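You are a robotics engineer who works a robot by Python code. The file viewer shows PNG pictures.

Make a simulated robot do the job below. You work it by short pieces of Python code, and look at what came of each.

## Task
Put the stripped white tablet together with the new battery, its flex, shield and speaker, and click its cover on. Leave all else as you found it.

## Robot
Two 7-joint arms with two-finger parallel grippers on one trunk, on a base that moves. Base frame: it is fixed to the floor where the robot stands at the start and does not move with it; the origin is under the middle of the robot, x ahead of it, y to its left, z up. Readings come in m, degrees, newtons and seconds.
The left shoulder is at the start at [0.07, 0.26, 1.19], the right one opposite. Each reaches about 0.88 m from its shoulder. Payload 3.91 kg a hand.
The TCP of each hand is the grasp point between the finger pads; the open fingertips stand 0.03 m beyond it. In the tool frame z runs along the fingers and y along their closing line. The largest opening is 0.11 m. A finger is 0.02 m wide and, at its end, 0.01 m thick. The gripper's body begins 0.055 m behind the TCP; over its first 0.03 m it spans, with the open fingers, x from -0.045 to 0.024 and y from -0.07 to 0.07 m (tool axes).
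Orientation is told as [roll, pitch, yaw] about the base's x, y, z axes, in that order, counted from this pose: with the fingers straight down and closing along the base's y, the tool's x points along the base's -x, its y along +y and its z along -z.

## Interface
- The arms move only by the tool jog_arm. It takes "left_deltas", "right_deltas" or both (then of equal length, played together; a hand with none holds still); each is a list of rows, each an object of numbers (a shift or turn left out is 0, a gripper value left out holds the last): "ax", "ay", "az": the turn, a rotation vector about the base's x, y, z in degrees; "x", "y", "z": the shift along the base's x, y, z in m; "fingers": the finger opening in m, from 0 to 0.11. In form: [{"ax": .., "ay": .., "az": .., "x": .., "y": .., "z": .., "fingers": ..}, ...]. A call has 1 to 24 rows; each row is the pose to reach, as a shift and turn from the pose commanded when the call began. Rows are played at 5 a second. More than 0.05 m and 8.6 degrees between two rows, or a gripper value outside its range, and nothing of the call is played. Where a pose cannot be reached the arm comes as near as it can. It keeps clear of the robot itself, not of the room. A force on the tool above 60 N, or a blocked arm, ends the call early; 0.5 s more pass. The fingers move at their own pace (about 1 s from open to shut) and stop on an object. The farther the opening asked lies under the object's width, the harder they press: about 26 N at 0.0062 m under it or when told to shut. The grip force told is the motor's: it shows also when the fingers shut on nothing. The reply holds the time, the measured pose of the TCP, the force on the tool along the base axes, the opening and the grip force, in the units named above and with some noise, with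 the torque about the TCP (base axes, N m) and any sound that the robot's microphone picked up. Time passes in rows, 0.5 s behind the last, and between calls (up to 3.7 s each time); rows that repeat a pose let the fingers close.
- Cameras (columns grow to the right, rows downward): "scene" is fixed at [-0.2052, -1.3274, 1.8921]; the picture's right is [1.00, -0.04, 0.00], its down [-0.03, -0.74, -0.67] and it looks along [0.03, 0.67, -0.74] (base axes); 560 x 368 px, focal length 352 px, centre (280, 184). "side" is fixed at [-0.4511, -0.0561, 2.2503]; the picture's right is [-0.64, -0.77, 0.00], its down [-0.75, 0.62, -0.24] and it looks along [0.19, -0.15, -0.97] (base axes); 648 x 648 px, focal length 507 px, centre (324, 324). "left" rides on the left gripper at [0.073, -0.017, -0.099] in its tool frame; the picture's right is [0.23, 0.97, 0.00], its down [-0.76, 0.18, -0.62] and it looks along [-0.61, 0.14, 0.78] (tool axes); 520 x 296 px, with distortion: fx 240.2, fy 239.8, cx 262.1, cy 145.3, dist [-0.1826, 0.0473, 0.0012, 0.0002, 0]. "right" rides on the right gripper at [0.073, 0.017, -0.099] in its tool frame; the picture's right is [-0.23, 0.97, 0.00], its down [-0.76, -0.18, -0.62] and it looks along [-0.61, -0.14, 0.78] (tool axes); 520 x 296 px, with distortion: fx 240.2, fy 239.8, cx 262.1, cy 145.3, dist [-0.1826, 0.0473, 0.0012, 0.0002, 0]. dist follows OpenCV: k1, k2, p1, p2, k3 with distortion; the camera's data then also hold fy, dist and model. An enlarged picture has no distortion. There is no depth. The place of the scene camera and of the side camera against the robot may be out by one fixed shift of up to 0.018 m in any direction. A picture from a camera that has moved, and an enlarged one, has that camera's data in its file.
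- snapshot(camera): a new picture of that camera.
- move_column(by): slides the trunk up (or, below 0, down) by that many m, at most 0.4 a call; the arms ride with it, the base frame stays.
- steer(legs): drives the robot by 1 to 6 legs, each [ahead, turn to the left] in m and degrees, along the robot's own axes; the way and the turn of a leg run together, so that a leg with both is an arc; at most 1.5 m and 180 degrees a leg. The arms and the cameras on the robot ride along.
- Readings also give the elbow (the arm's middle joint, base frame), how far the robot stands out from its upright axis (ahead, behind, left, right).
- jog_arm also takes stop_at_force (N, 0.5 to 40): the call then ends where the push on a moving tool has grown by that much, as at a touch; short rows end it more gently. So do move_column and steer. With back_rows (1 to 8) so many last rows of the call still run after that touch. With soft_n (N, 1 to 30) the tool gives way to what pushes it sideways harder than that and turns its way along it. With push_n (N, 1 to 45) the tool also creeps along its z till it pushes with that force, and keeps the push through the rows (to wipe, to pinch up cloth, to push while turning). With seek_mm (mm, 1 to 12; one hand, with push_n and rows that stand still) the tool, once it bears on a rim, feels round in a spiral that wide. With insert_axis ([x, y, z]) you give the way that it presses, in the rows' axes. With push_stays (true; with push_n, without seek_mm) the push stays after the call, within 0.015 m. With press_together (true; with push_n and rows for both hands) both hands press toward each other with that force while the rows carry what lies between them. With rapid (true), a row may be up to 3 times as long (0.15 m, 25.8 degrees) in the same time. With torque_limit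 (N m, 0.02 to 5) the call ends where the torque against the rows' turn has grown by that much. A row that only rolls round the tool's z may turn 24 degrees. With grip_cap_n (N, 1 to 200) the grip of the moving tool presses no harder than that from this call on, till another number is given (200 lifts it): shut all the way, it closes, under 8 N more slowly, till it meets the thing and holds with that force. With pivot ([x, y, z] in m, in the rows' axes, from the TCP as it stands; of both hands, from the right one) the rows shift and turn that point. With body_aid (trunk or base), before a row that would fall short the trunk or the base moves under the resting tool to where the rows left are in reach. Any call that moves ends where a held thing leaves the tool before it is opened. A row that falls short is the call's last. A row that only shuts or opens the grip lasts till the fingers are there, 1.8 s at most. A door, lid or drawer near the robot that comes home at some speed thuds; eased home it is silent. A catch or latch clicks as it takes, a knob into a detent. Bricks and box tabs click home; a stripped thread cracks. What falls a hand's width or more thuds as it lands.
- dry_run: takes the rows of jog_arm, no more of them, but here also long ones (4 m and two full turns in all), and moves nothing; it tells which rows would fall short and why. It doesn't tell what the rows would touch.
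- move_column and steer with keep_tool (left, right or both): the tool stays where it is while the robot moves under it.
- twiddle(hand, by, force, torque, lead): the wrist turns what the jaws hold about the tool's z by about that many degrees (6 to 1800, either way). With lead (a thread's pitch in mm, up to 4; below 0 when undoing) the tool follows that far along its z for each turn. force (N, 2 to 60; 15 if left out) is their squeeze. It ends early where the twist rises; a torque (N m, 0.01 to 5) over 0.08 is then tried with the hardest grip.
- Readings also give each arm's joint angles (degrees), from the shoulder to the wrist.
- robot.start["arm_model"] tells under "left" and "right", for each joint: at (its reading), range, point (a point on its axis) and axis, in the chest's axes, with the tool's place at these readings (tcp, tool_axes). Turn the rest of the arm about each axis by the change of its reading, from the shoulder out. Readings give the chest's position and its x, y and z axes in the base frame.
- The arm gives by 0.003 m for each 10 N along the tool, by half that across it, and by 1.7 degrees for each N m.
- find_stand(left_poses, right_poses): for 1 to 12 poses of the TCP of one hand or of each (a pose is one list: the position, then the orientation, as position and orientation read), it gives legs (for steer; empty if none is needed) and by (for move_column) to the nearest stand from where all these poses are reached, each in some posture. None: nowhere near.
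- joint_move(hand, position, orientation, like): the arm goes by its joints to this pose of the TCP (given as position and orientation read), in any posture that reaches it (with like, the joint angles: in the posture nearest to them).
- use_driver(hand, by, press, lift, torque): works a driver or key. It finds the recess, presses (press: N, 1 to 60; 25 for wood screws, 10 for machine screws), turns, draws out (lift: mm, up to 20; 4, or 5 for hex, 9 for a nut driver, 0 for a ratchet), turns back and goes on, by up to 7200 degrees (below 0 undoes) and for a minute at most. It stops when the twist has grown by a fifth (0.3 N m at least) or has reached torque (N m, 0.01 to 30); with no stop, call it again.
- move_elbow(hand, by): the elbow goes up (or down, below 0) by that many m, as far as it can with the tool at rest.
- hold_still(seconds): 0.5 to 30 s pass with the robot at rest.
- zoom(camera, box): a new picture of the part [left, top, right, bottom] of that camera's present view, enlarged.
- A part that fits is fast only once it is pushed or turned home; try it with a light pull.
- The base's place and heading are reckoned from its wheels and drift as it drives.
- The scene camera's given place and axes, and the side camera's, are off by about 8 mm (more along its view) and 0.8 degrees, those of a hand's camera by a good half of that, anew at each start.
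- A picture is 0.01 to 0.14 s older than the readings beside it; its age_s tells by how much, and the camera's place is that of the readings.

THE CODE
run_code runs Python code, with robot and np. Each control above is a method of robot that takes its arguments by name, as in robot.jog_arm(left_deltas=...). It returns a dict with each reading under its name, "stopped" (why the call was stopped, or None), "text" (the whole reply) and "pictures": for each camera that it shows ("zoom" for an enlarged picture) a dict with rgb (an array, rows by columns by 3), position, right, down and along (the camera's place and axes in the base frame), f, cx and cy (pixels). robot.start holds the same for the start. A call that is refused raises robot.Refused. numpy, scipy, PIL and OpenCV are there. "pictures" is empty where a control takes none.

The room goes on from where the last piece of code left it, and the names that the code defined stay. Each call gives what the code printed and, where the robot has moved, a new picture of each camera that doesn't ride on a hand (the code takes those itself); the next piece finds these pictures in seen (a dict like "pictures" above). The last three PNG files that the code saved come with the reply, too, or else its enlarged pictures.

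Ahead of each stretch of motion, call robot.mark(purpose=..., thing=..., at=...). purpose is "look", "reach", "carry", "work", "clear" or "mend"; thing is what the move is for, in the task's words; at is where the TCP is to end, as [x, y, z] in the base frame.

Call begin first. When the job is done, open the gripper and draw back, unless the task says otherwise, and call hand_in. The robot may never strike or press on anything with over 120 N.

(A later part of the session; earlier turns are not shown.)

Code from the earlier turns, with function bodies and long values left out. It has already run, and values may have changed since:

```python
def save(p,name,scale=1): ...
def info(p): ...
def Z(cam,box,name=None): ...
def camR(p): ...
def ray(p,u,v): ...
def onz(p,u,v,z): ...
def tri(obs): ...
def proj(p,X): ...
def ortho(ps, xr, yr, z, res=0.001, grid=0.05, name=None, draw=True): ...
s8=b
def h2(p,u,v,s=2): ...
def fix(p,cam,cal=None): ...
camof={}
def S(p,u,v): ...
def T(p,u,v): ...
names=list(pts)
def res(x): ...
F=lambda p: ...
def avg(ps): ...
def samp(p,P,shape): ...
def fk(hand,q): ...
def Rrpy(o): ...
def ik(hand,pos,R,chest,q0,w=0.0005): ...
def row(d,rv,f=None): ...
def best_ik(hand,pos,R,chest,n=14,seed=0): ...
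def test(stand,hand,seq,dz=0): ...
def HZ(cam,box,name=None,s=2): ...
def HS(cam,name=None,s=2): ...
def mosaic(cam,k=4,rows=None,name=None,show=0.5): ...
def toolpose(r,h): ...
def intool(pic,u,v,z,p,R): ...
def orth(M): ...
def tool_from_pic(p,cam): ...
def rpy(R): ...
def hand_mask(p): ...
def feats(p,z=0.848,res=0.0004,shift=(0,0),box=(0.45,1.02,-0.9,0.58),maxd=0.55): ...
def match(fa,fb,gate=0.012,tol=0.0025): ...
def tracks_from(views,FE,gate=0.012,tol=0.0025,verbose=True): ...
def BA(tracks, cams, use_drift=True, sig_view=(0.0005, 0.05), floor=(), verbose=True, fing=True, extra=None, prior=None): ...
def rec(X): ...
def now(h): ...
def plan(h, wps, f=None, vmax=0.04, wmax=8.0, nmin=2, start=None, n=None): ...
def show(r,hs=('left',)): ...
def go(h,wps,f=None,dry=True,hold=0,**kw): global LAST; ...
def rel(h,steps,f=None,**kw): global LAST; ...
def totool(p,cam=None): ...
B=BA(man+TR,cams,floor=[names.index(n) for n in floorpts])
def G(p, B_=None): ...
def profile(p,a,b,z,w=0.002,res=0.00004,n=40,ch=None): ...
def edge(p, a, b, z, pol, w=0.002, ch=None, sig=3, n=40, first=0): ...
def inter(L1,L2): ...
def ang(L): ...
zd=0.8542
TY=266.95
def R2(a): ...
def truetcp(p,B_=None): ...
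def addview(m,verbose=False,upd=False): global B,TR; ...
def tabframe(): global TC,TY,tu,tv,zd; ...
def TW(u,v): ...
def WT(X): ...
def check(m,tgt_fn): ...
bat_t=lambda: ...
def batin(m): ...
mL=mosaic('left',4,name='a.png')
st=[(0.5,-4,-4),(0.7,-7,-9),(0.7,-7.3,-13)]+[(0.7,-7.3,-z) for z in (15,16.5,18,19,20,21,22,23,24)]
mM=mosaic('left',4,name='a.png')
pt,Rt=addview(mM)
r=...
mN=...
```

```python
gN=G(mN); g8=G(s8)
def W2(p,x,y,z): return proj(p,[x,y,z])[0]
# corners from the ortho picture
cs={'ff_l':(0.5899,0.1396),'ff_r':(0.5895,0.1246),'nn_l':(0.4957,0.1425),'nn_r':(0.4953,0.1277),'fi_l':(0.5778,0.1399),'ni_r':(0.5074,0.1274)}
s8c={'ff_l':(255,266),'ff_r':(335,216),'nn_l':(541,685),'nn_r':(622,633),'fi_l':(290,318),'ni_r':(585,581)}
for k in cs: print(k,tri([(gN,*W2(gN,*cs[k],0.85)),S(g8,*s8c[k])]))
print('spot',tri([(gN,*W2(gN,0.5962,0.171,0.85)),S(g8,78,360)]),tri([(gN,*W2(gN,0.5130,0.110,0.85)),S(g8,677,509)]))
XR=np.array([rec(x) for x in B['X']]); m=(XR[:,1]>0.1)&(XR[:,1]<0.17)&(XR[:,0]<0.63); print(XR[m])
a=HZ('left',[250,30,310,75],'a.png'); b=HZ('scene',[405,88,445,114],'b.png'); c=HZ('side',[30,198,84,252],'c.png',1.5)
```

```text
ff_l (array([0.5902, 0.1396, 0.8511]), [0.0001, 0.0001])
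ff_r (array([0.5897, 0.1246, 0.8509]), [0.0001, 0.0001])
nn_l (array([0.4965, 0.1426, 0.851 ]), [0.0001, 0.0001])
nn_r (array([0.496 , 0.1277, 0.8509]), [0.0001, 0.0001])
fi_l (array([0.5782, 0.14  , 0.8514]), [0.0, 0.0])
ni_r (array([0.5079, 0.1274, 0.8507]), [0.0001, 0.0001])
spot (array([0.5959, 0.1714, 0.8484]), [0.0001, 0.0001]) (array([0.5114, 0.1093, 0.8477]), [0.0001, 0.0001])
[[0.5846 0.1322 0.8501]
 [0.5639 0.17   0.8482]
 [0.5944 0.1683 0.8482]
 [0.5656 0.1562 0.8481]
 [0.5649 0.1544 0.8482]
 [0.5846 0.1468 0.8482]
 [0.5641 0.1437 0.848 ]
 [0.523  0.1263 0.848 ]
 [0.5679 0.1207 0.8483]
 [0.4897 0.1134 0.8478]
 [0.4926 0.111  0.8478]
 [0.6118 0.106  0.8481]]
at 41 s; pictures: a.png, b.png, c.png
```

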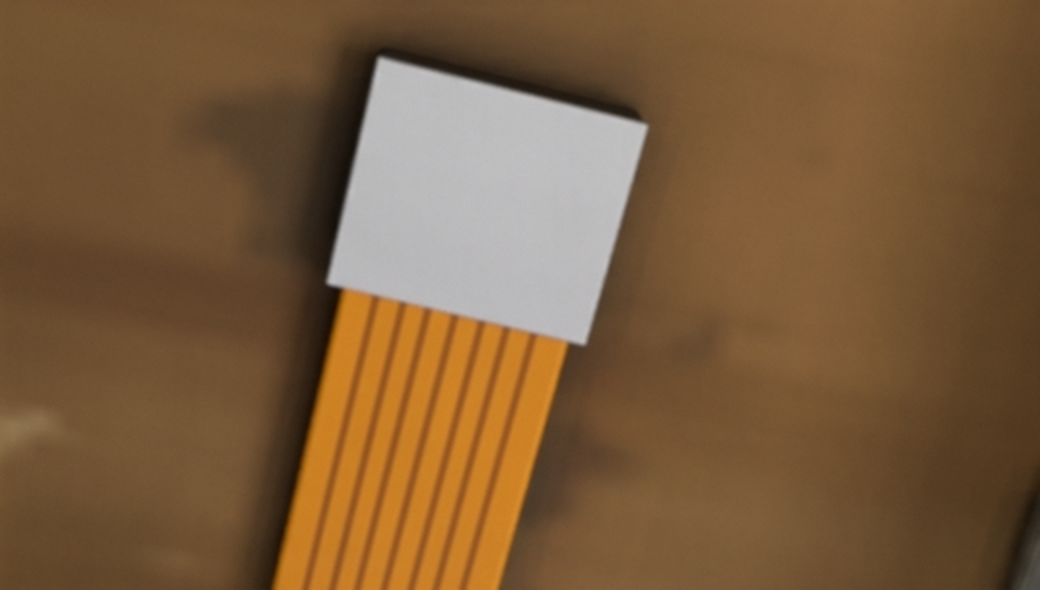

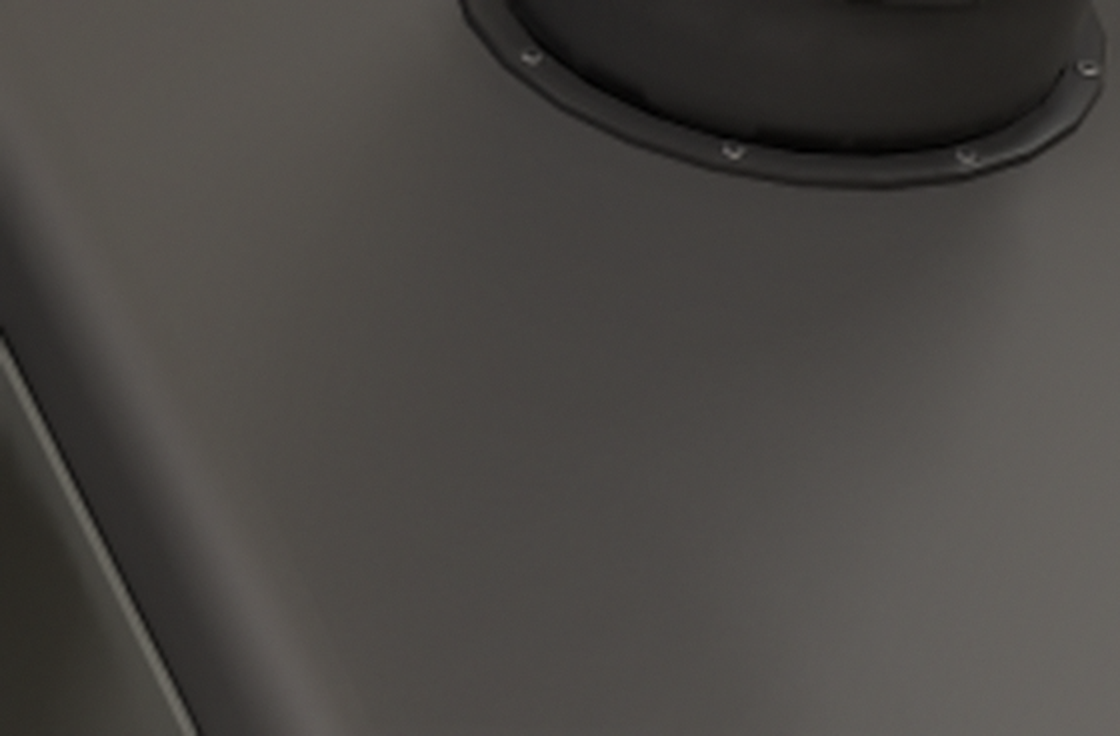

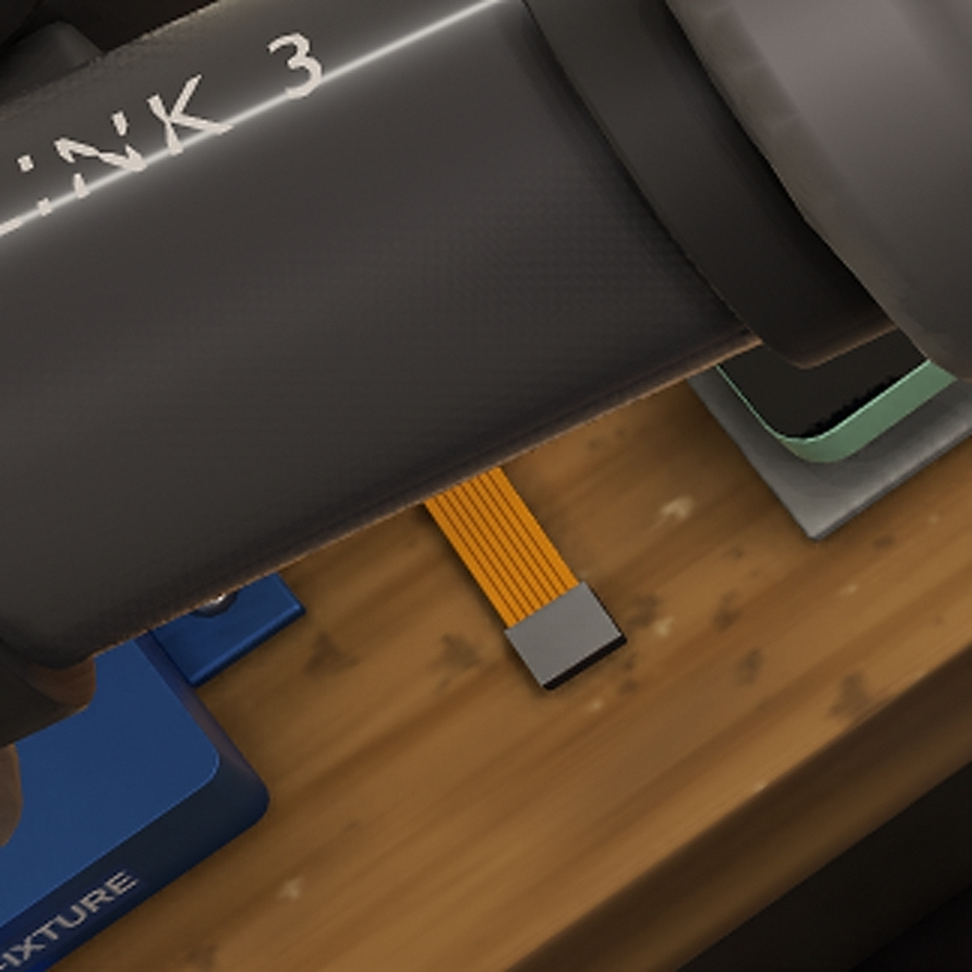

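```python
def offs(m): 
    pt,Rt=truetcp(m); pn,Rn=tool_from_pic(m,camof[id(m)]); return pn-pt
robot.mark(purpose='reach',thing='flex',at=[0.584,0.1323,0.8805])
off=offs(mN)
r=go('left',[(np.array([0.578,0.1324,0.899])+off,(0,0,178.1)),(np.array([0.5841,0.1323,0.8825])+off,(0,0,178.1))],vmax=0.012)
mO=mosaic('left',4,name='a.png'); pt,Rt=addview(mO)
ortho([totool(mO)],(-0.03,0.095),(-0.035,0.035),0.851-pt[2],0.00014,0.01,'b.png');
```

```text
t 43.1 stopped None
left cam-tcp [0.5849 0.1345 0.8845] [ -0.02  -0.08 178.01] F [-0.8, 1.1, -0.3] T [-0.03, 0.01, 0.01] open 0.0279 grip 0.1 q [111.2, 78.9, -126.1, 116.7, -74.6, -3.2, -57.2]
["left joints allow a turn about the tool's z of: [110.0, -230.0]", 'chest position: [0.2323, -0.3888, 1.1967]']
adjusted tcp [0.5843 0.1337 0.8833] [  0.    -0.1  178.07] n 16
at 43 s; pictures: scene, side, a.png, b.png
```

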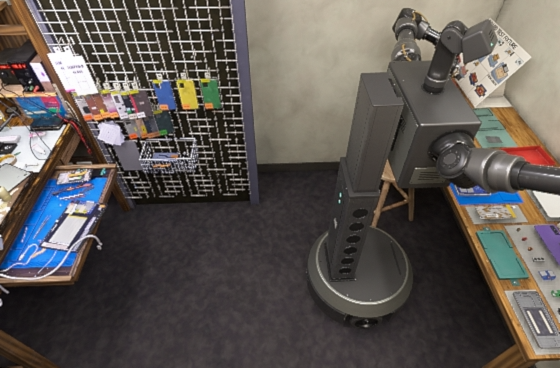

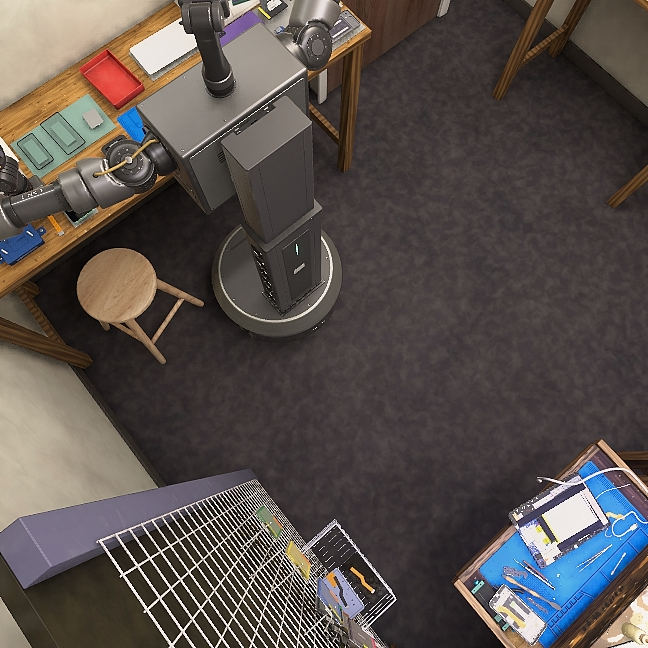

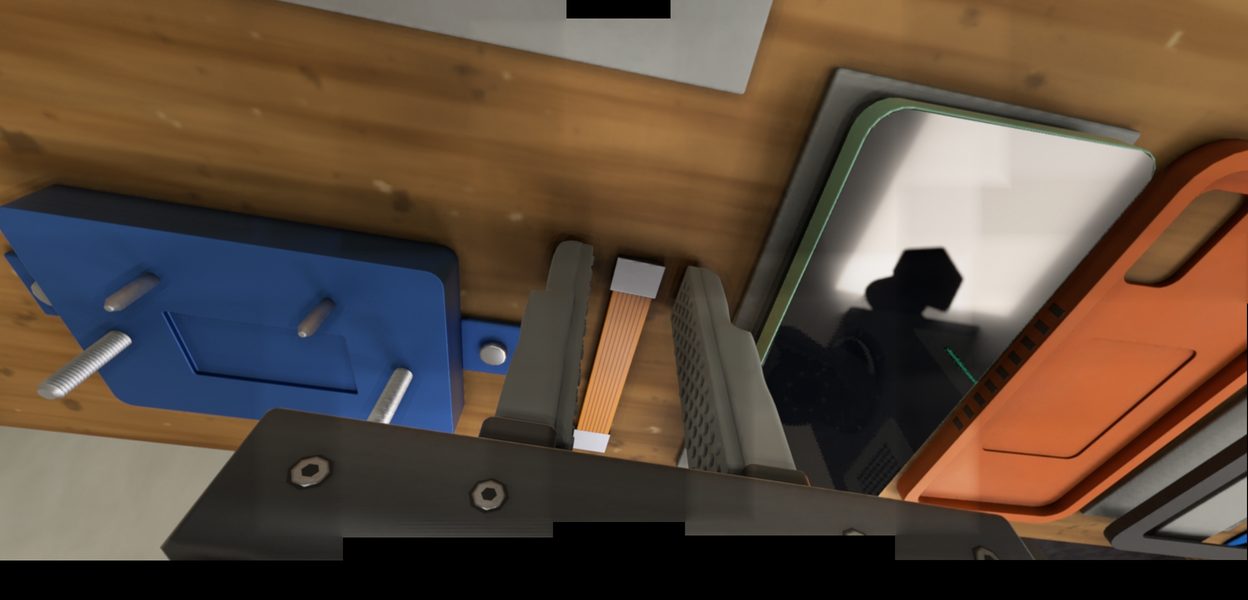

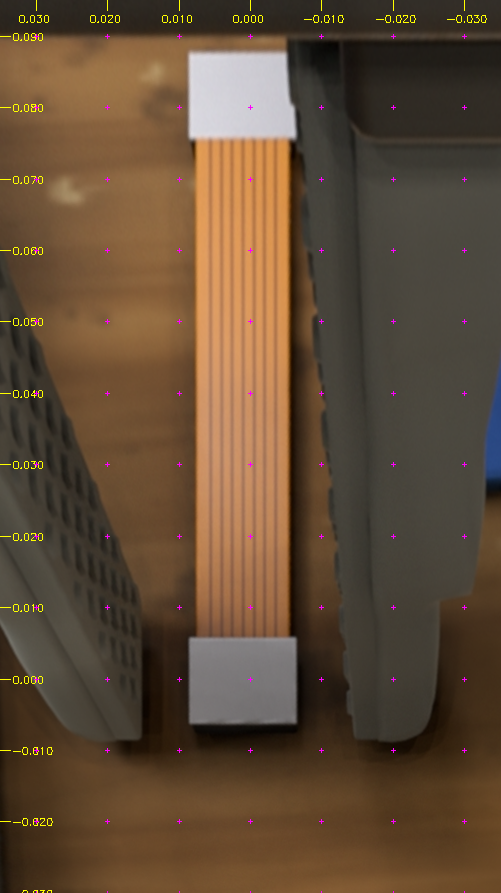

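```python
r=rel('left',[(0,-0.7,-1.6,0,0,0,0.024),(0,-1.0,-3.0,0,0,0,0.021),(0,-1.0,-3.1,0,0,0,0.021),(0,-1.0,-3.1,0,0,0,0.0155),(0,-1.0,-3.1,0,0,0,0.0105)])
mP=mosaic('left',4,name='a.png'); pt,Rt=addview(mP)
ortho([totool(mP)],(-0.03,0.095),(-0.035,0.035),0.851-pt[2],0.00014,0.01,'b.png');
```

```text
t 44.9 stopped None
left cam-tcp [0.5832 0.1315 0.8813] [ -0.07   0.07 177.98] F [-0.5, -0.5, -0.1] T [0.04, 0.0, -0.03] open 0.0143 grip 14.2 q [110.6, 78.7, -126.2, 116.8, -73.9, -3.7, -56.9]
["left joints allow a turn about the tool's z of: [110.0, -230.0]", 'chest position: [0.2321, -0.3889, 1.1967]']
adjusted tcp [0.5832 0.1318 0.8802] [  0.02  -0.09 178.06] n 116
at 45 s; pictures: scene, side, a.png, b.png
```

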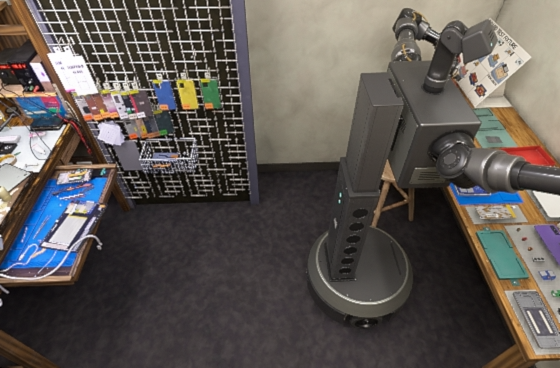

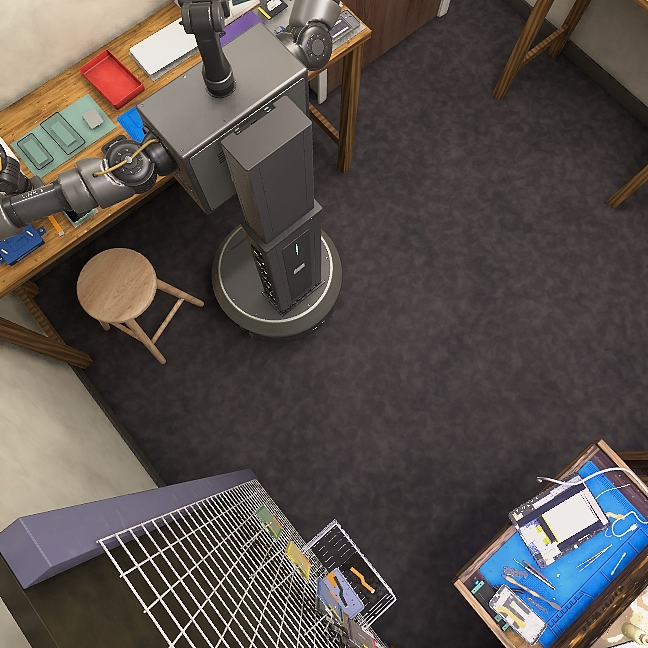

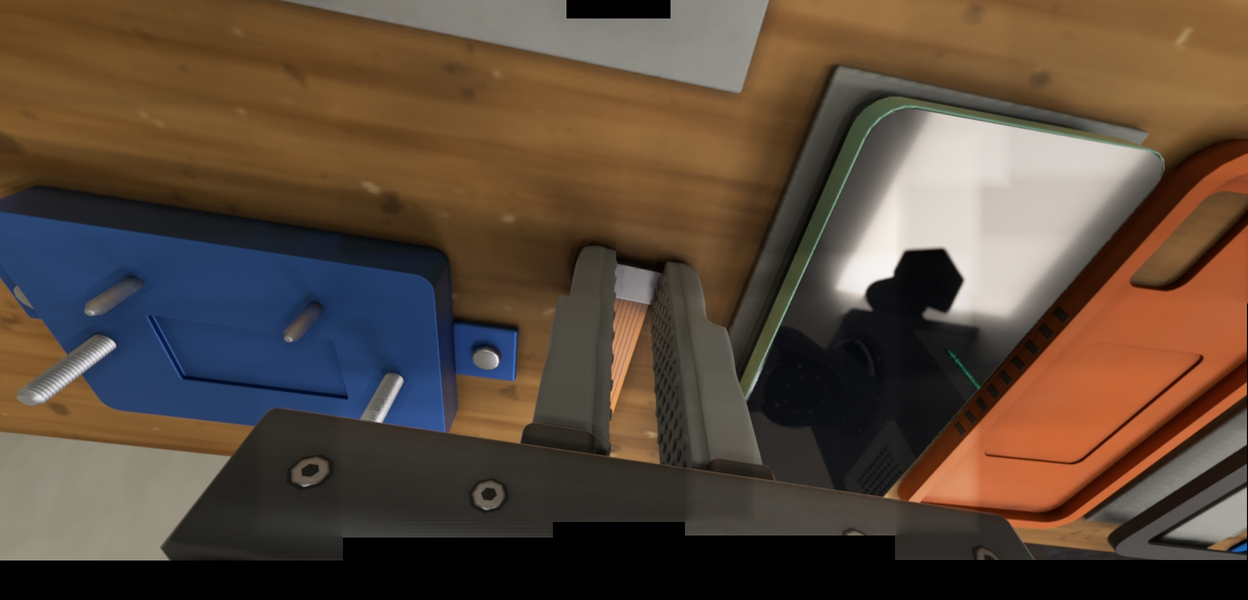

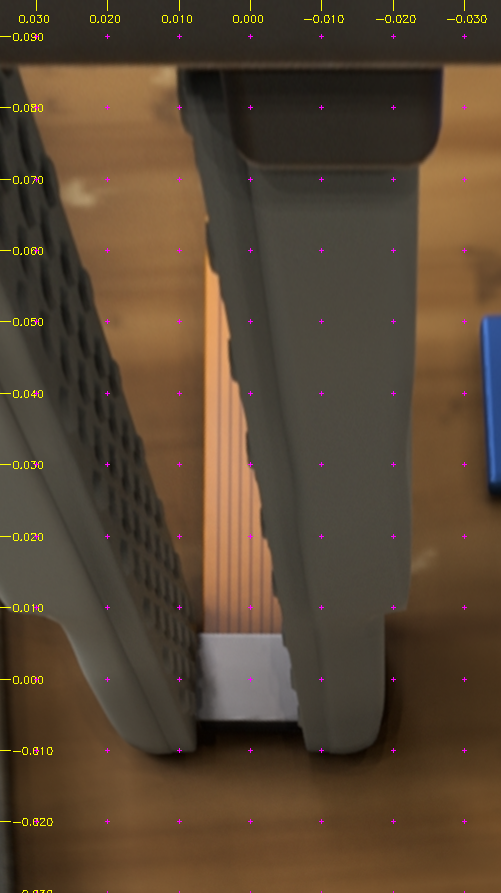

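```python
def flexin(m,z=-0.0292):
    q=totool(m)
    L=edge(q,(0.012,0.0065),(0.056,0.0062),z,-1,w=0.003,ch=(1,0.3,-0.5)); e1=edge(q,(0.0064,-0.003),(0.0064,0.005),z,-1,w=0.003,ch=(-1,0,1.5),n=15); e0=edge(q,(-0.0056,-0.005),(-0.0056,0.005),z,-1,w=0.003,n=15)
    print('ribbon',L[0]*1e3,L[1]*1e3,round(ang(L),2),L[2]*1e3,'inner',e1[0]*1e3,e1[1]*1e3,'outer',e0[0]*1e3,e0[1]*1e3); return L,e0,e1
flexin(mP)
def PTS(n): return rec(B['X'][names.index(n)])
tabframe(); print([ (n,WT(PTS(n))*1e3,PTS(n)[2]) for n in ('fsock','nsock','bsock')])
fs=PTS('fsock')
robot.mark(purpose='carry',thing='flex',at=[fs[0],fs[1],0.886])
r=go('left',[((0.588,0.125,0.915),(0,0,178)),((0.66,0.0,0.935),(0,0,177.7)),((0.665,-0.2,0.935),(0,0,177.3)),((0.612,-0.355,0.92),(0,0,177)),((fs[0],fs[1],0.903),(0,0,177))])
if r:
    mQ=mosaic('left',4,name='a.png'); mQ['held']=[((-0.09,0.008),(-0.009,0.009),(0.027,0.033))]; pt,Rt=addview(mQ); tabframe(); flexin(mQ)
    ortho([G(mQ)],(0.495,0.645),(-0.47,-0.30),0.8555,0.00016,0.02,'b.png')
    ortho([totool(mQ)],(-0.03,0.095),(-0.035,0.035),-0.0292,0.00014,0.01,'c.png');
```

```text
ribbon [12.0006  6.5936] [56.0005  6.2764] -0.41 0.015143218718975596 inner [ 5.672 -3.   ] [5.6409 5.    ] outer [-5.874 -5.   ] [-5.758  5.   ]
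tablet [ 0.5618 -0.3387] 266.9 0.8539
[('fsock', array([34.5993, 40.691 ]), np.float64(0.8552563924739066)), ('nsock', array([ 34.6011, -41.0661]), np.float64(0.8548674576154797)), ('bsock', array([78.4009, 17.8638]), np.float64(0.8550845315943292))]
t 48.6 stopped None
left cam-tcp [ 0.5998 -0.3751  0.9027] [ -0.06  -0.06 177.1 ] F [-0.1, 0.9, 1.0] T [0.02, -0.01, -0.01] open 0.0143 grip 14.8 q [99.4, -2.9, -107.7, 117.0, -69.5, 0.4, 24.4]
["left joints allow a turn about the tool's z of: [200.0, -150.0]", 'chest position: [0.2333, -0.3896, 1.1986]']
adjusted tcp [ 0.6    -0.3759  0.9015] [ -0.05  -0.04 177.15] n 138
tablet [ 0.5616 -0.3387] 266.89 0.8541
ribbon [12.0004  6.563 ] [56.0008  6.321 ] -0.32 0.019020676021706054 inner [ 4.8963 -3.    ] [5.1098 5.    ] outer [-6.0293 -5.    ] [-5.9493  5.    ]
at 49 s; pictures: scene, side, a.png, b.png, c.png
```

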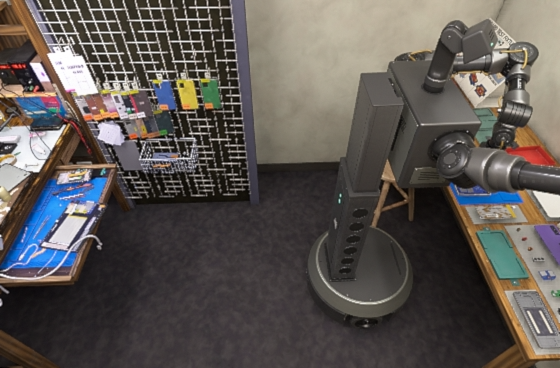

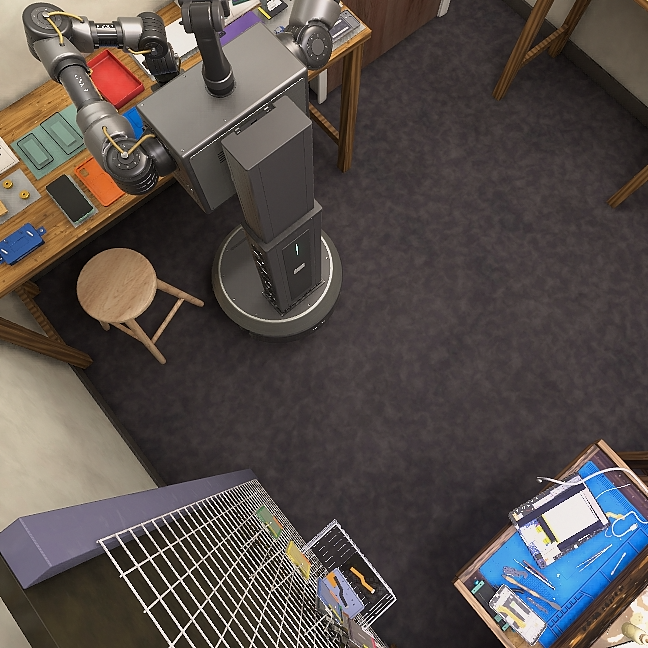

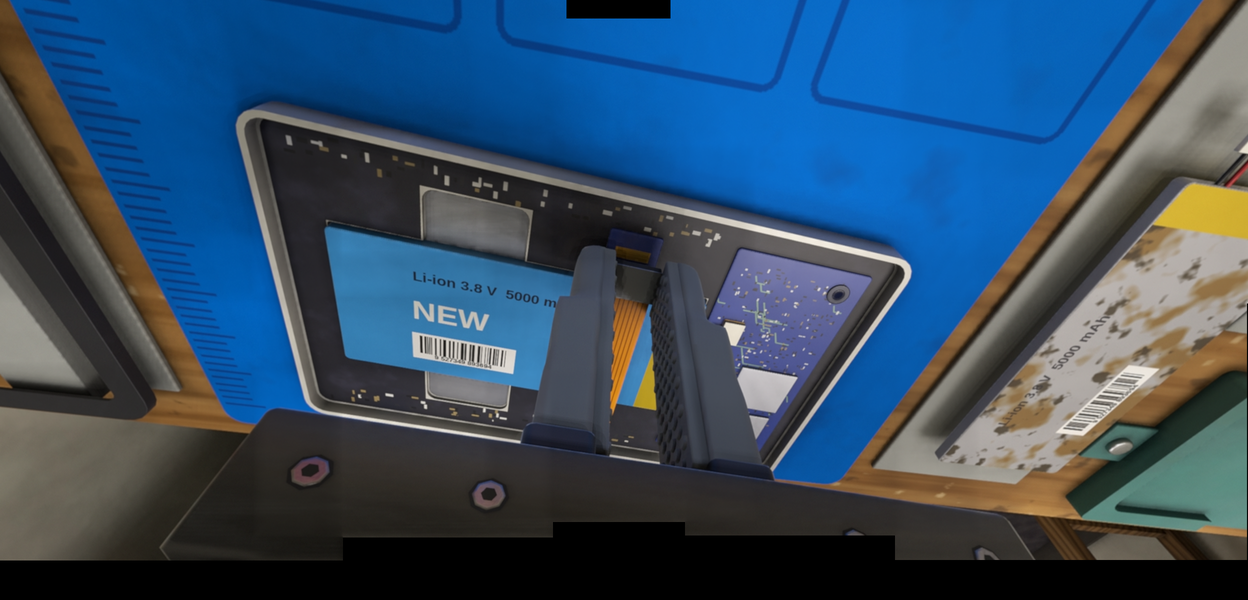

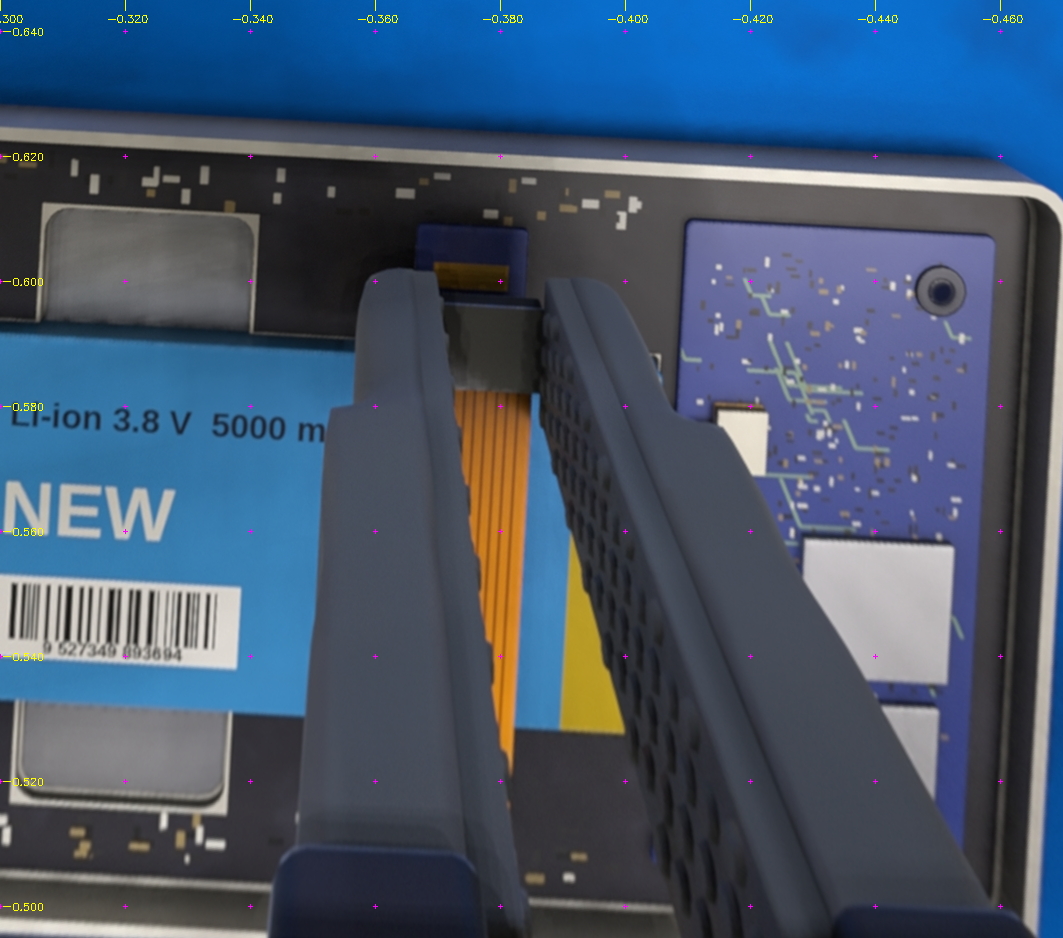

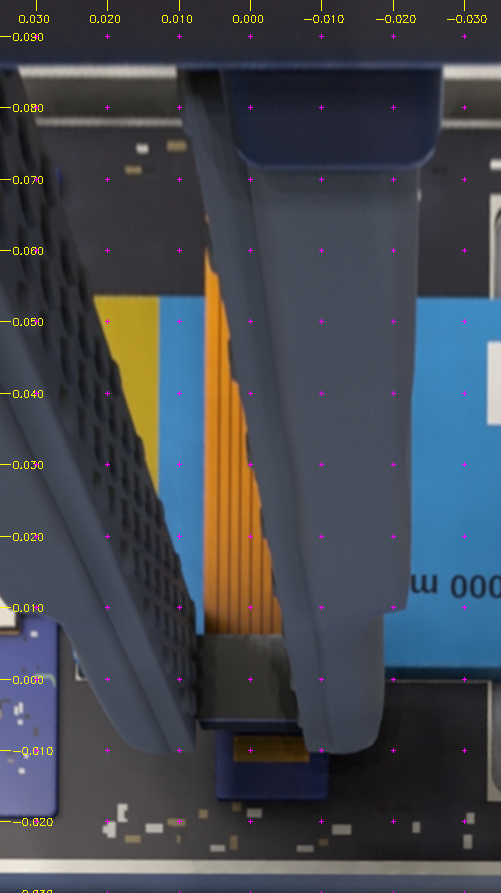

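```python
flex_t=lambda:(TW(0.0346,0.0408)-R2(TY-90)@np.array([0.0003,0.0001]),TY-90+0.35)
tg,yw=flex_t(); d=(tg-pt[:2])*1e3; dy=yw-rpy(Rt)[2]; print(d,dy)
r=rel('left',[(d[0]*0.7,d[1]*0.7,-4,0,0,dy),(d[0],d[1],-9,0,0,dy),(d[0],d[1],-11.5,0,0,dy)])
mR=mosaic('left',4); mR['held']=mQ['held']; e=check(mR,flex_t)
a=HZ('left',[225,85,305,135],'a.png')
```

```text
[0.7404 0.4806] 0.08308936844247228
t 49.7 stopped None
left cam-tcp [ 0.6012 -0.375   0.8904] [ -0.01  -0.12 177.14] F [0.2, -0.4, 0.3] T [0.0, 0.02, 0.02] open 0.0143 grip 14.4 q [98.1, -3.0, -108.8, 115.9, -69.2, -0.8, 23.2]
["left joints allow a turn about the tool's z of: [200.0, -150.0]", 'chest position: [0.2333, -0.3897, 1.1986]']
adjusted tcp [ 0.6024 -0.3755  0.8899] [ -0.06  -0.15 177.13] n 609
tablet [ 0.5615 -0.3388] 266.87 0.8538
error mm [ 1.715  -0.0634] yaw -0.09842417425178951 z over deck 36.11648573729498
at 50 s; pictures: scene, side, a.png
```

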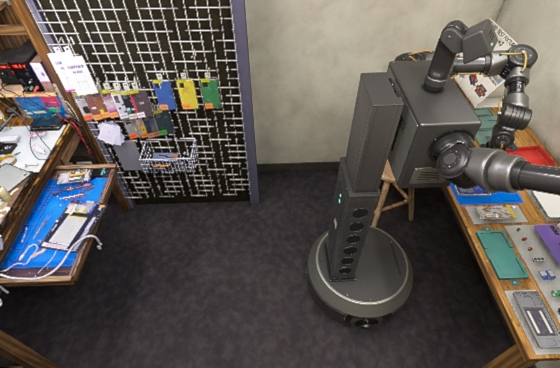

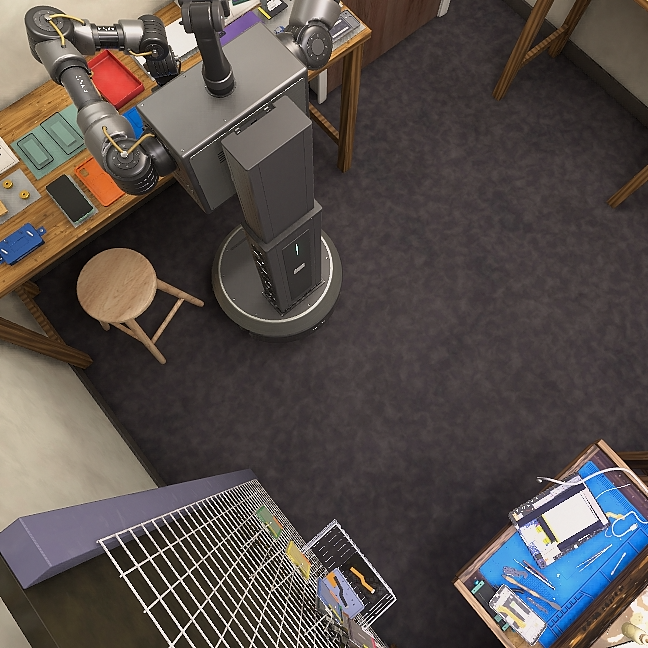

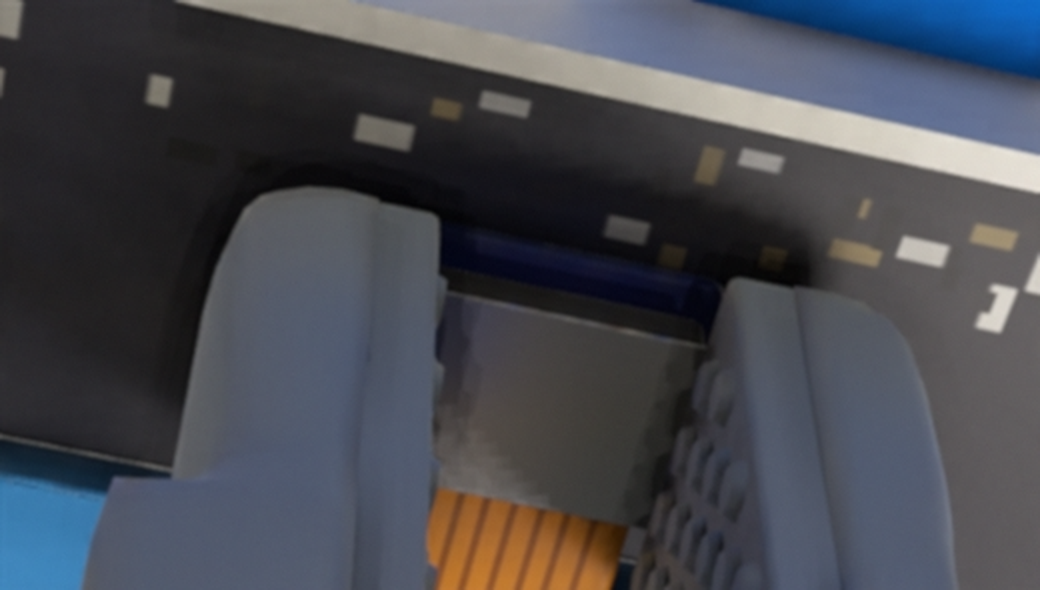

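```python
r=rel('left',[(-1.2,0.05,-0.6,0,0,0.1),(-1.6,0.05,-1.3,0,0,0.1)])
mS=mosaic('left',4); mS['held']=mQ['held']; e=check(mS,flex_t)
a=HZ('left',[225,85,305,135],'a.png')
```

```text
t 50.5 stopped None
left cam-tcp [ 0.6015 -0.3751  0.8895] [ -0.05  -0.09 177.15] F [0.1, -0.7, -0.3] T [-0.01, 0.02, -0.03] open 0.0143 grip 14.2 q [97.9, -3.1, -108.9, 115.9, -69.2, -1.1, 23.4]
["left joints allow a turn about the tool's z of: [200.0, -150.0]", 'chest position: [0.2333, -0.3897, 1.1986]']
adjusted tcp [ 0.6012 -0.3759  0.8879] [ -0.06  -0.11 177.15] n 727
tablet [ 0.5615 -0.3388] 266.88 0.8536
error mm [ 0.5267 -0.3863] yaw -0.0807769794765818 z over deck 34.2573497279528
at 51 s; pictures: scene, side, a.png
```

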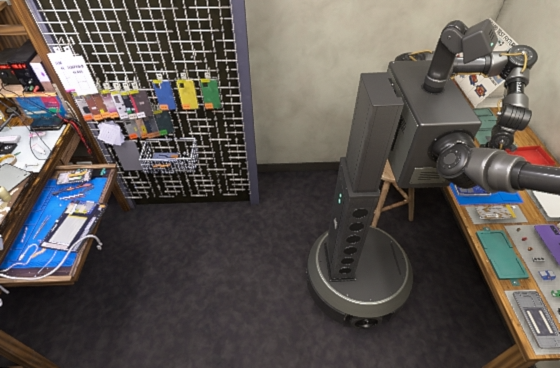

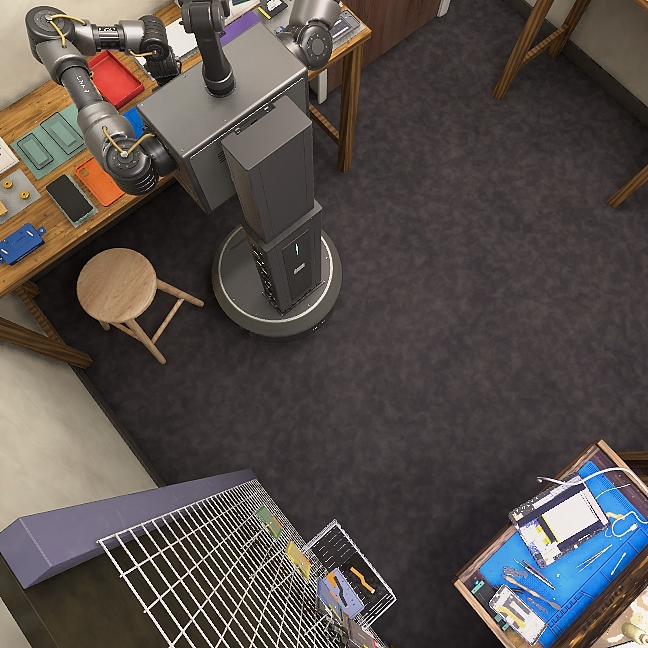

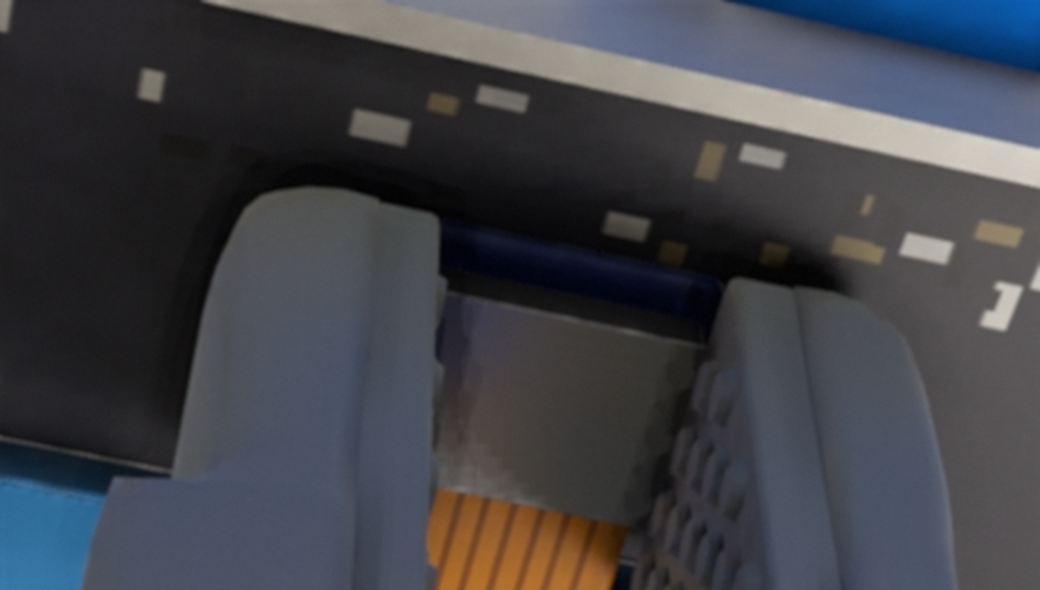

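```python
robot.mark(purpose='work',thing='flex',at=[0.6007,-0.3755,0.8865])
r=rel('left',[(-0.4,0.25,-z) for z in (0.4,1.0,1.7,2.4,3.1,3.8,4.5,5.2,6)],stop_at_force=10)
mT=mosaic('left',4,name='b.png'); mT['held']=mQ['held']; e=check(mT,flex_t); flexin(mT)
a=HZ('left',[225,85,305,135],'a.png')
```

```text
t 52.5 stopped None
left cam-tcp [ 0.6002 -0.3756  0.8871] [ -0.19   0.21 176.97] F [1.4, 1.9, 8.3] T [0.11, -0.04, -0.05] open 0.0143 grip 14.5 q [97.6, -3.3, -109.1, 115.8, -69.4, -1.4, 23.4]
["left joints allow a turn about the tool's z of: [200.0, -150.0]", 'chest position: [0.2329, -0.3893, 1.1987]', 'heard: snap']
adjusted tcp [ 0.6008 -0.3756  0.8862] [ -0.18   0.13 177.12] n 758
tablet [ 0.5615 -0.3388] 266.88 0.8536
error mm [ 0.1052 -0.0789] yaw -0.11677893679518547 z over deck 32.64873677280422
ribbon [12.0008  6.6205] [56.0016  6.4355] -0.24 0.01664055490487668 inner [ 4.997 -3.   ] [4.388 5.   ] outer [-5.9303 -5.    ] [-5.8563  5.    ]
at 53 s; pictures: scene, side, b.png, a.png
```

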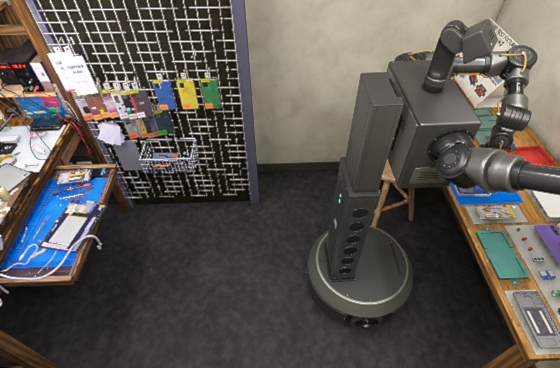

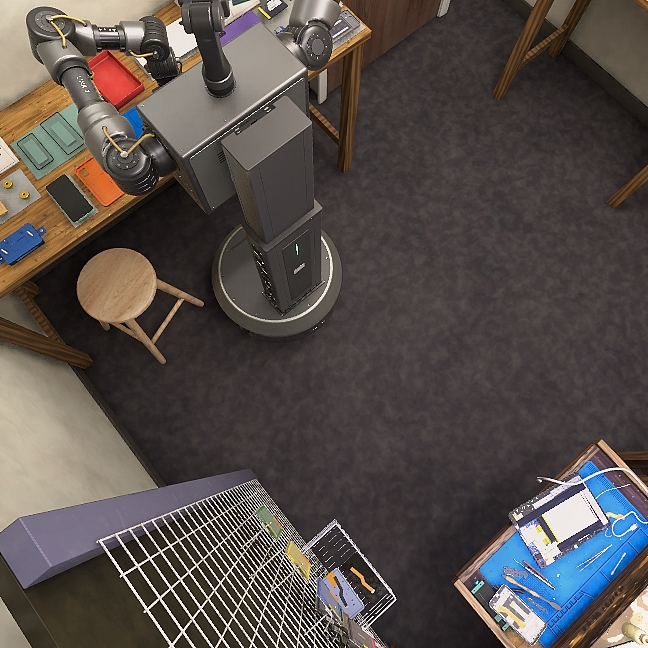

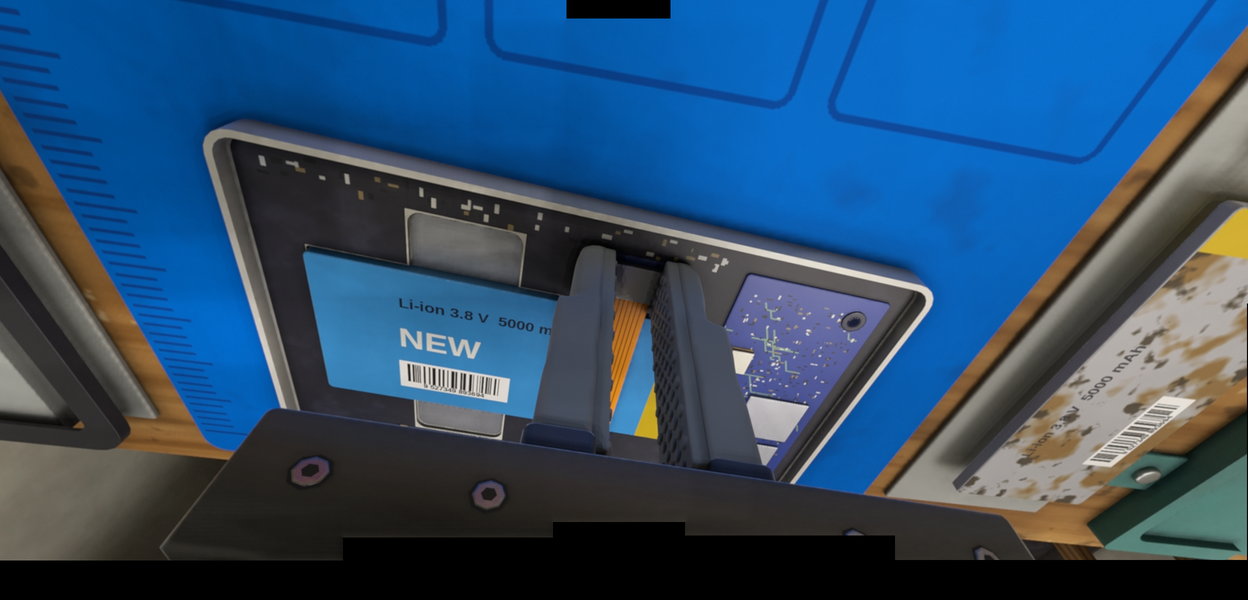

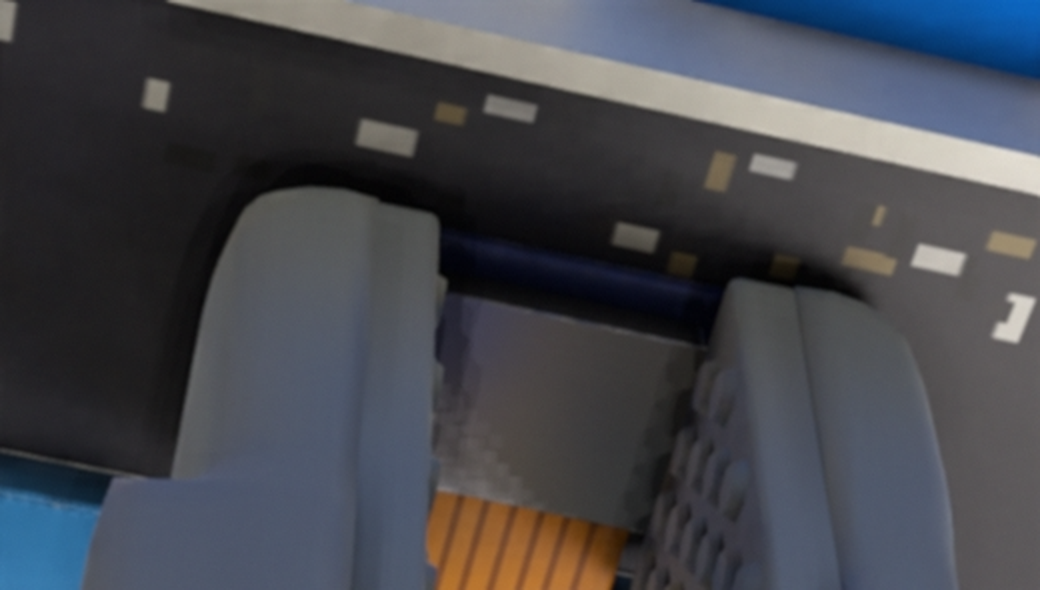

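```python
robot.mark(purpose='clear',thing='flex',at=[0.597,-0.3755,0.90])
r=rel('left',[(0,0,2.2,0,0,0,0.016),(0,0,3.0,0,0,0,0.021),(0,0,8,0,0,0,0.021),(-4,0,16,0,0,0,0.021)])
ns=TW(0.0346,-0.0411)
robot.mark(purpose='reach',thing='flex',at=[ns[0],ns[1],0.896])
r=go('left',[((0.56,-0.373,0.908),(0,0,177)),((ns[0],ns[1],0.897),(0,0,177))],f=0.0,vmax=0.02)
mU=mosaic('left',4,name='a.png'); pt,Rt=addview(mU); tabframe(); print((pt[:2]-TW(0.0346,-0.0411))*1e3,(pt[2]-zd)*1e3)
ortho([G(mU)],(0.495,0.61),(-0.45,-0.30),0.858,0.00016,0.02,'b.png');
```

```text
t 53.9 stopped None
left cam-tcp [ 0.5956 -0.3742  0.9006] [ -0.11   0.23 177.67] F [0.3, -1.7, 0.4] T [-0.01, 0.03, 0.0] open 0.0211 grip 0.1 q [99.0, -3.1, -107.7, 117.7, -70.0, -0.3, 25.7]
["left joints allow a turn about the tool's z of: [200.0, -140.0]", 'chest position: [0.2331, -0.3897, 1.1986]']
t 55.6 stopped None
left cam-tcp [ 0.5205 -0.373   0.8963] [  0.3   -0.31 176.6 ] F [-1.0, -0.6, 0.5] T [-0.02, -0.01, 0.02] open 0.0003 grip 19.4 q [98.2, -8.6, -106.7, 130.2, -70.5, -5.1, 42.1]
["left joints allow a turn about the tool's z of: [210.0, -130.0]", 'chest position: [0.233, -0.3882, 1.1976]']
adjusted tcp [ 0.5205 -0.3731  0.895 ] [  0.27  -0.37 176.58] n 314
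tablet [ 0.5615 -0.3387] 266.85 0.8536
[ 1.9773 -2.038 ] 41.46677180615455
at 56 s; pictures: scene, side, a.png, b.png
```

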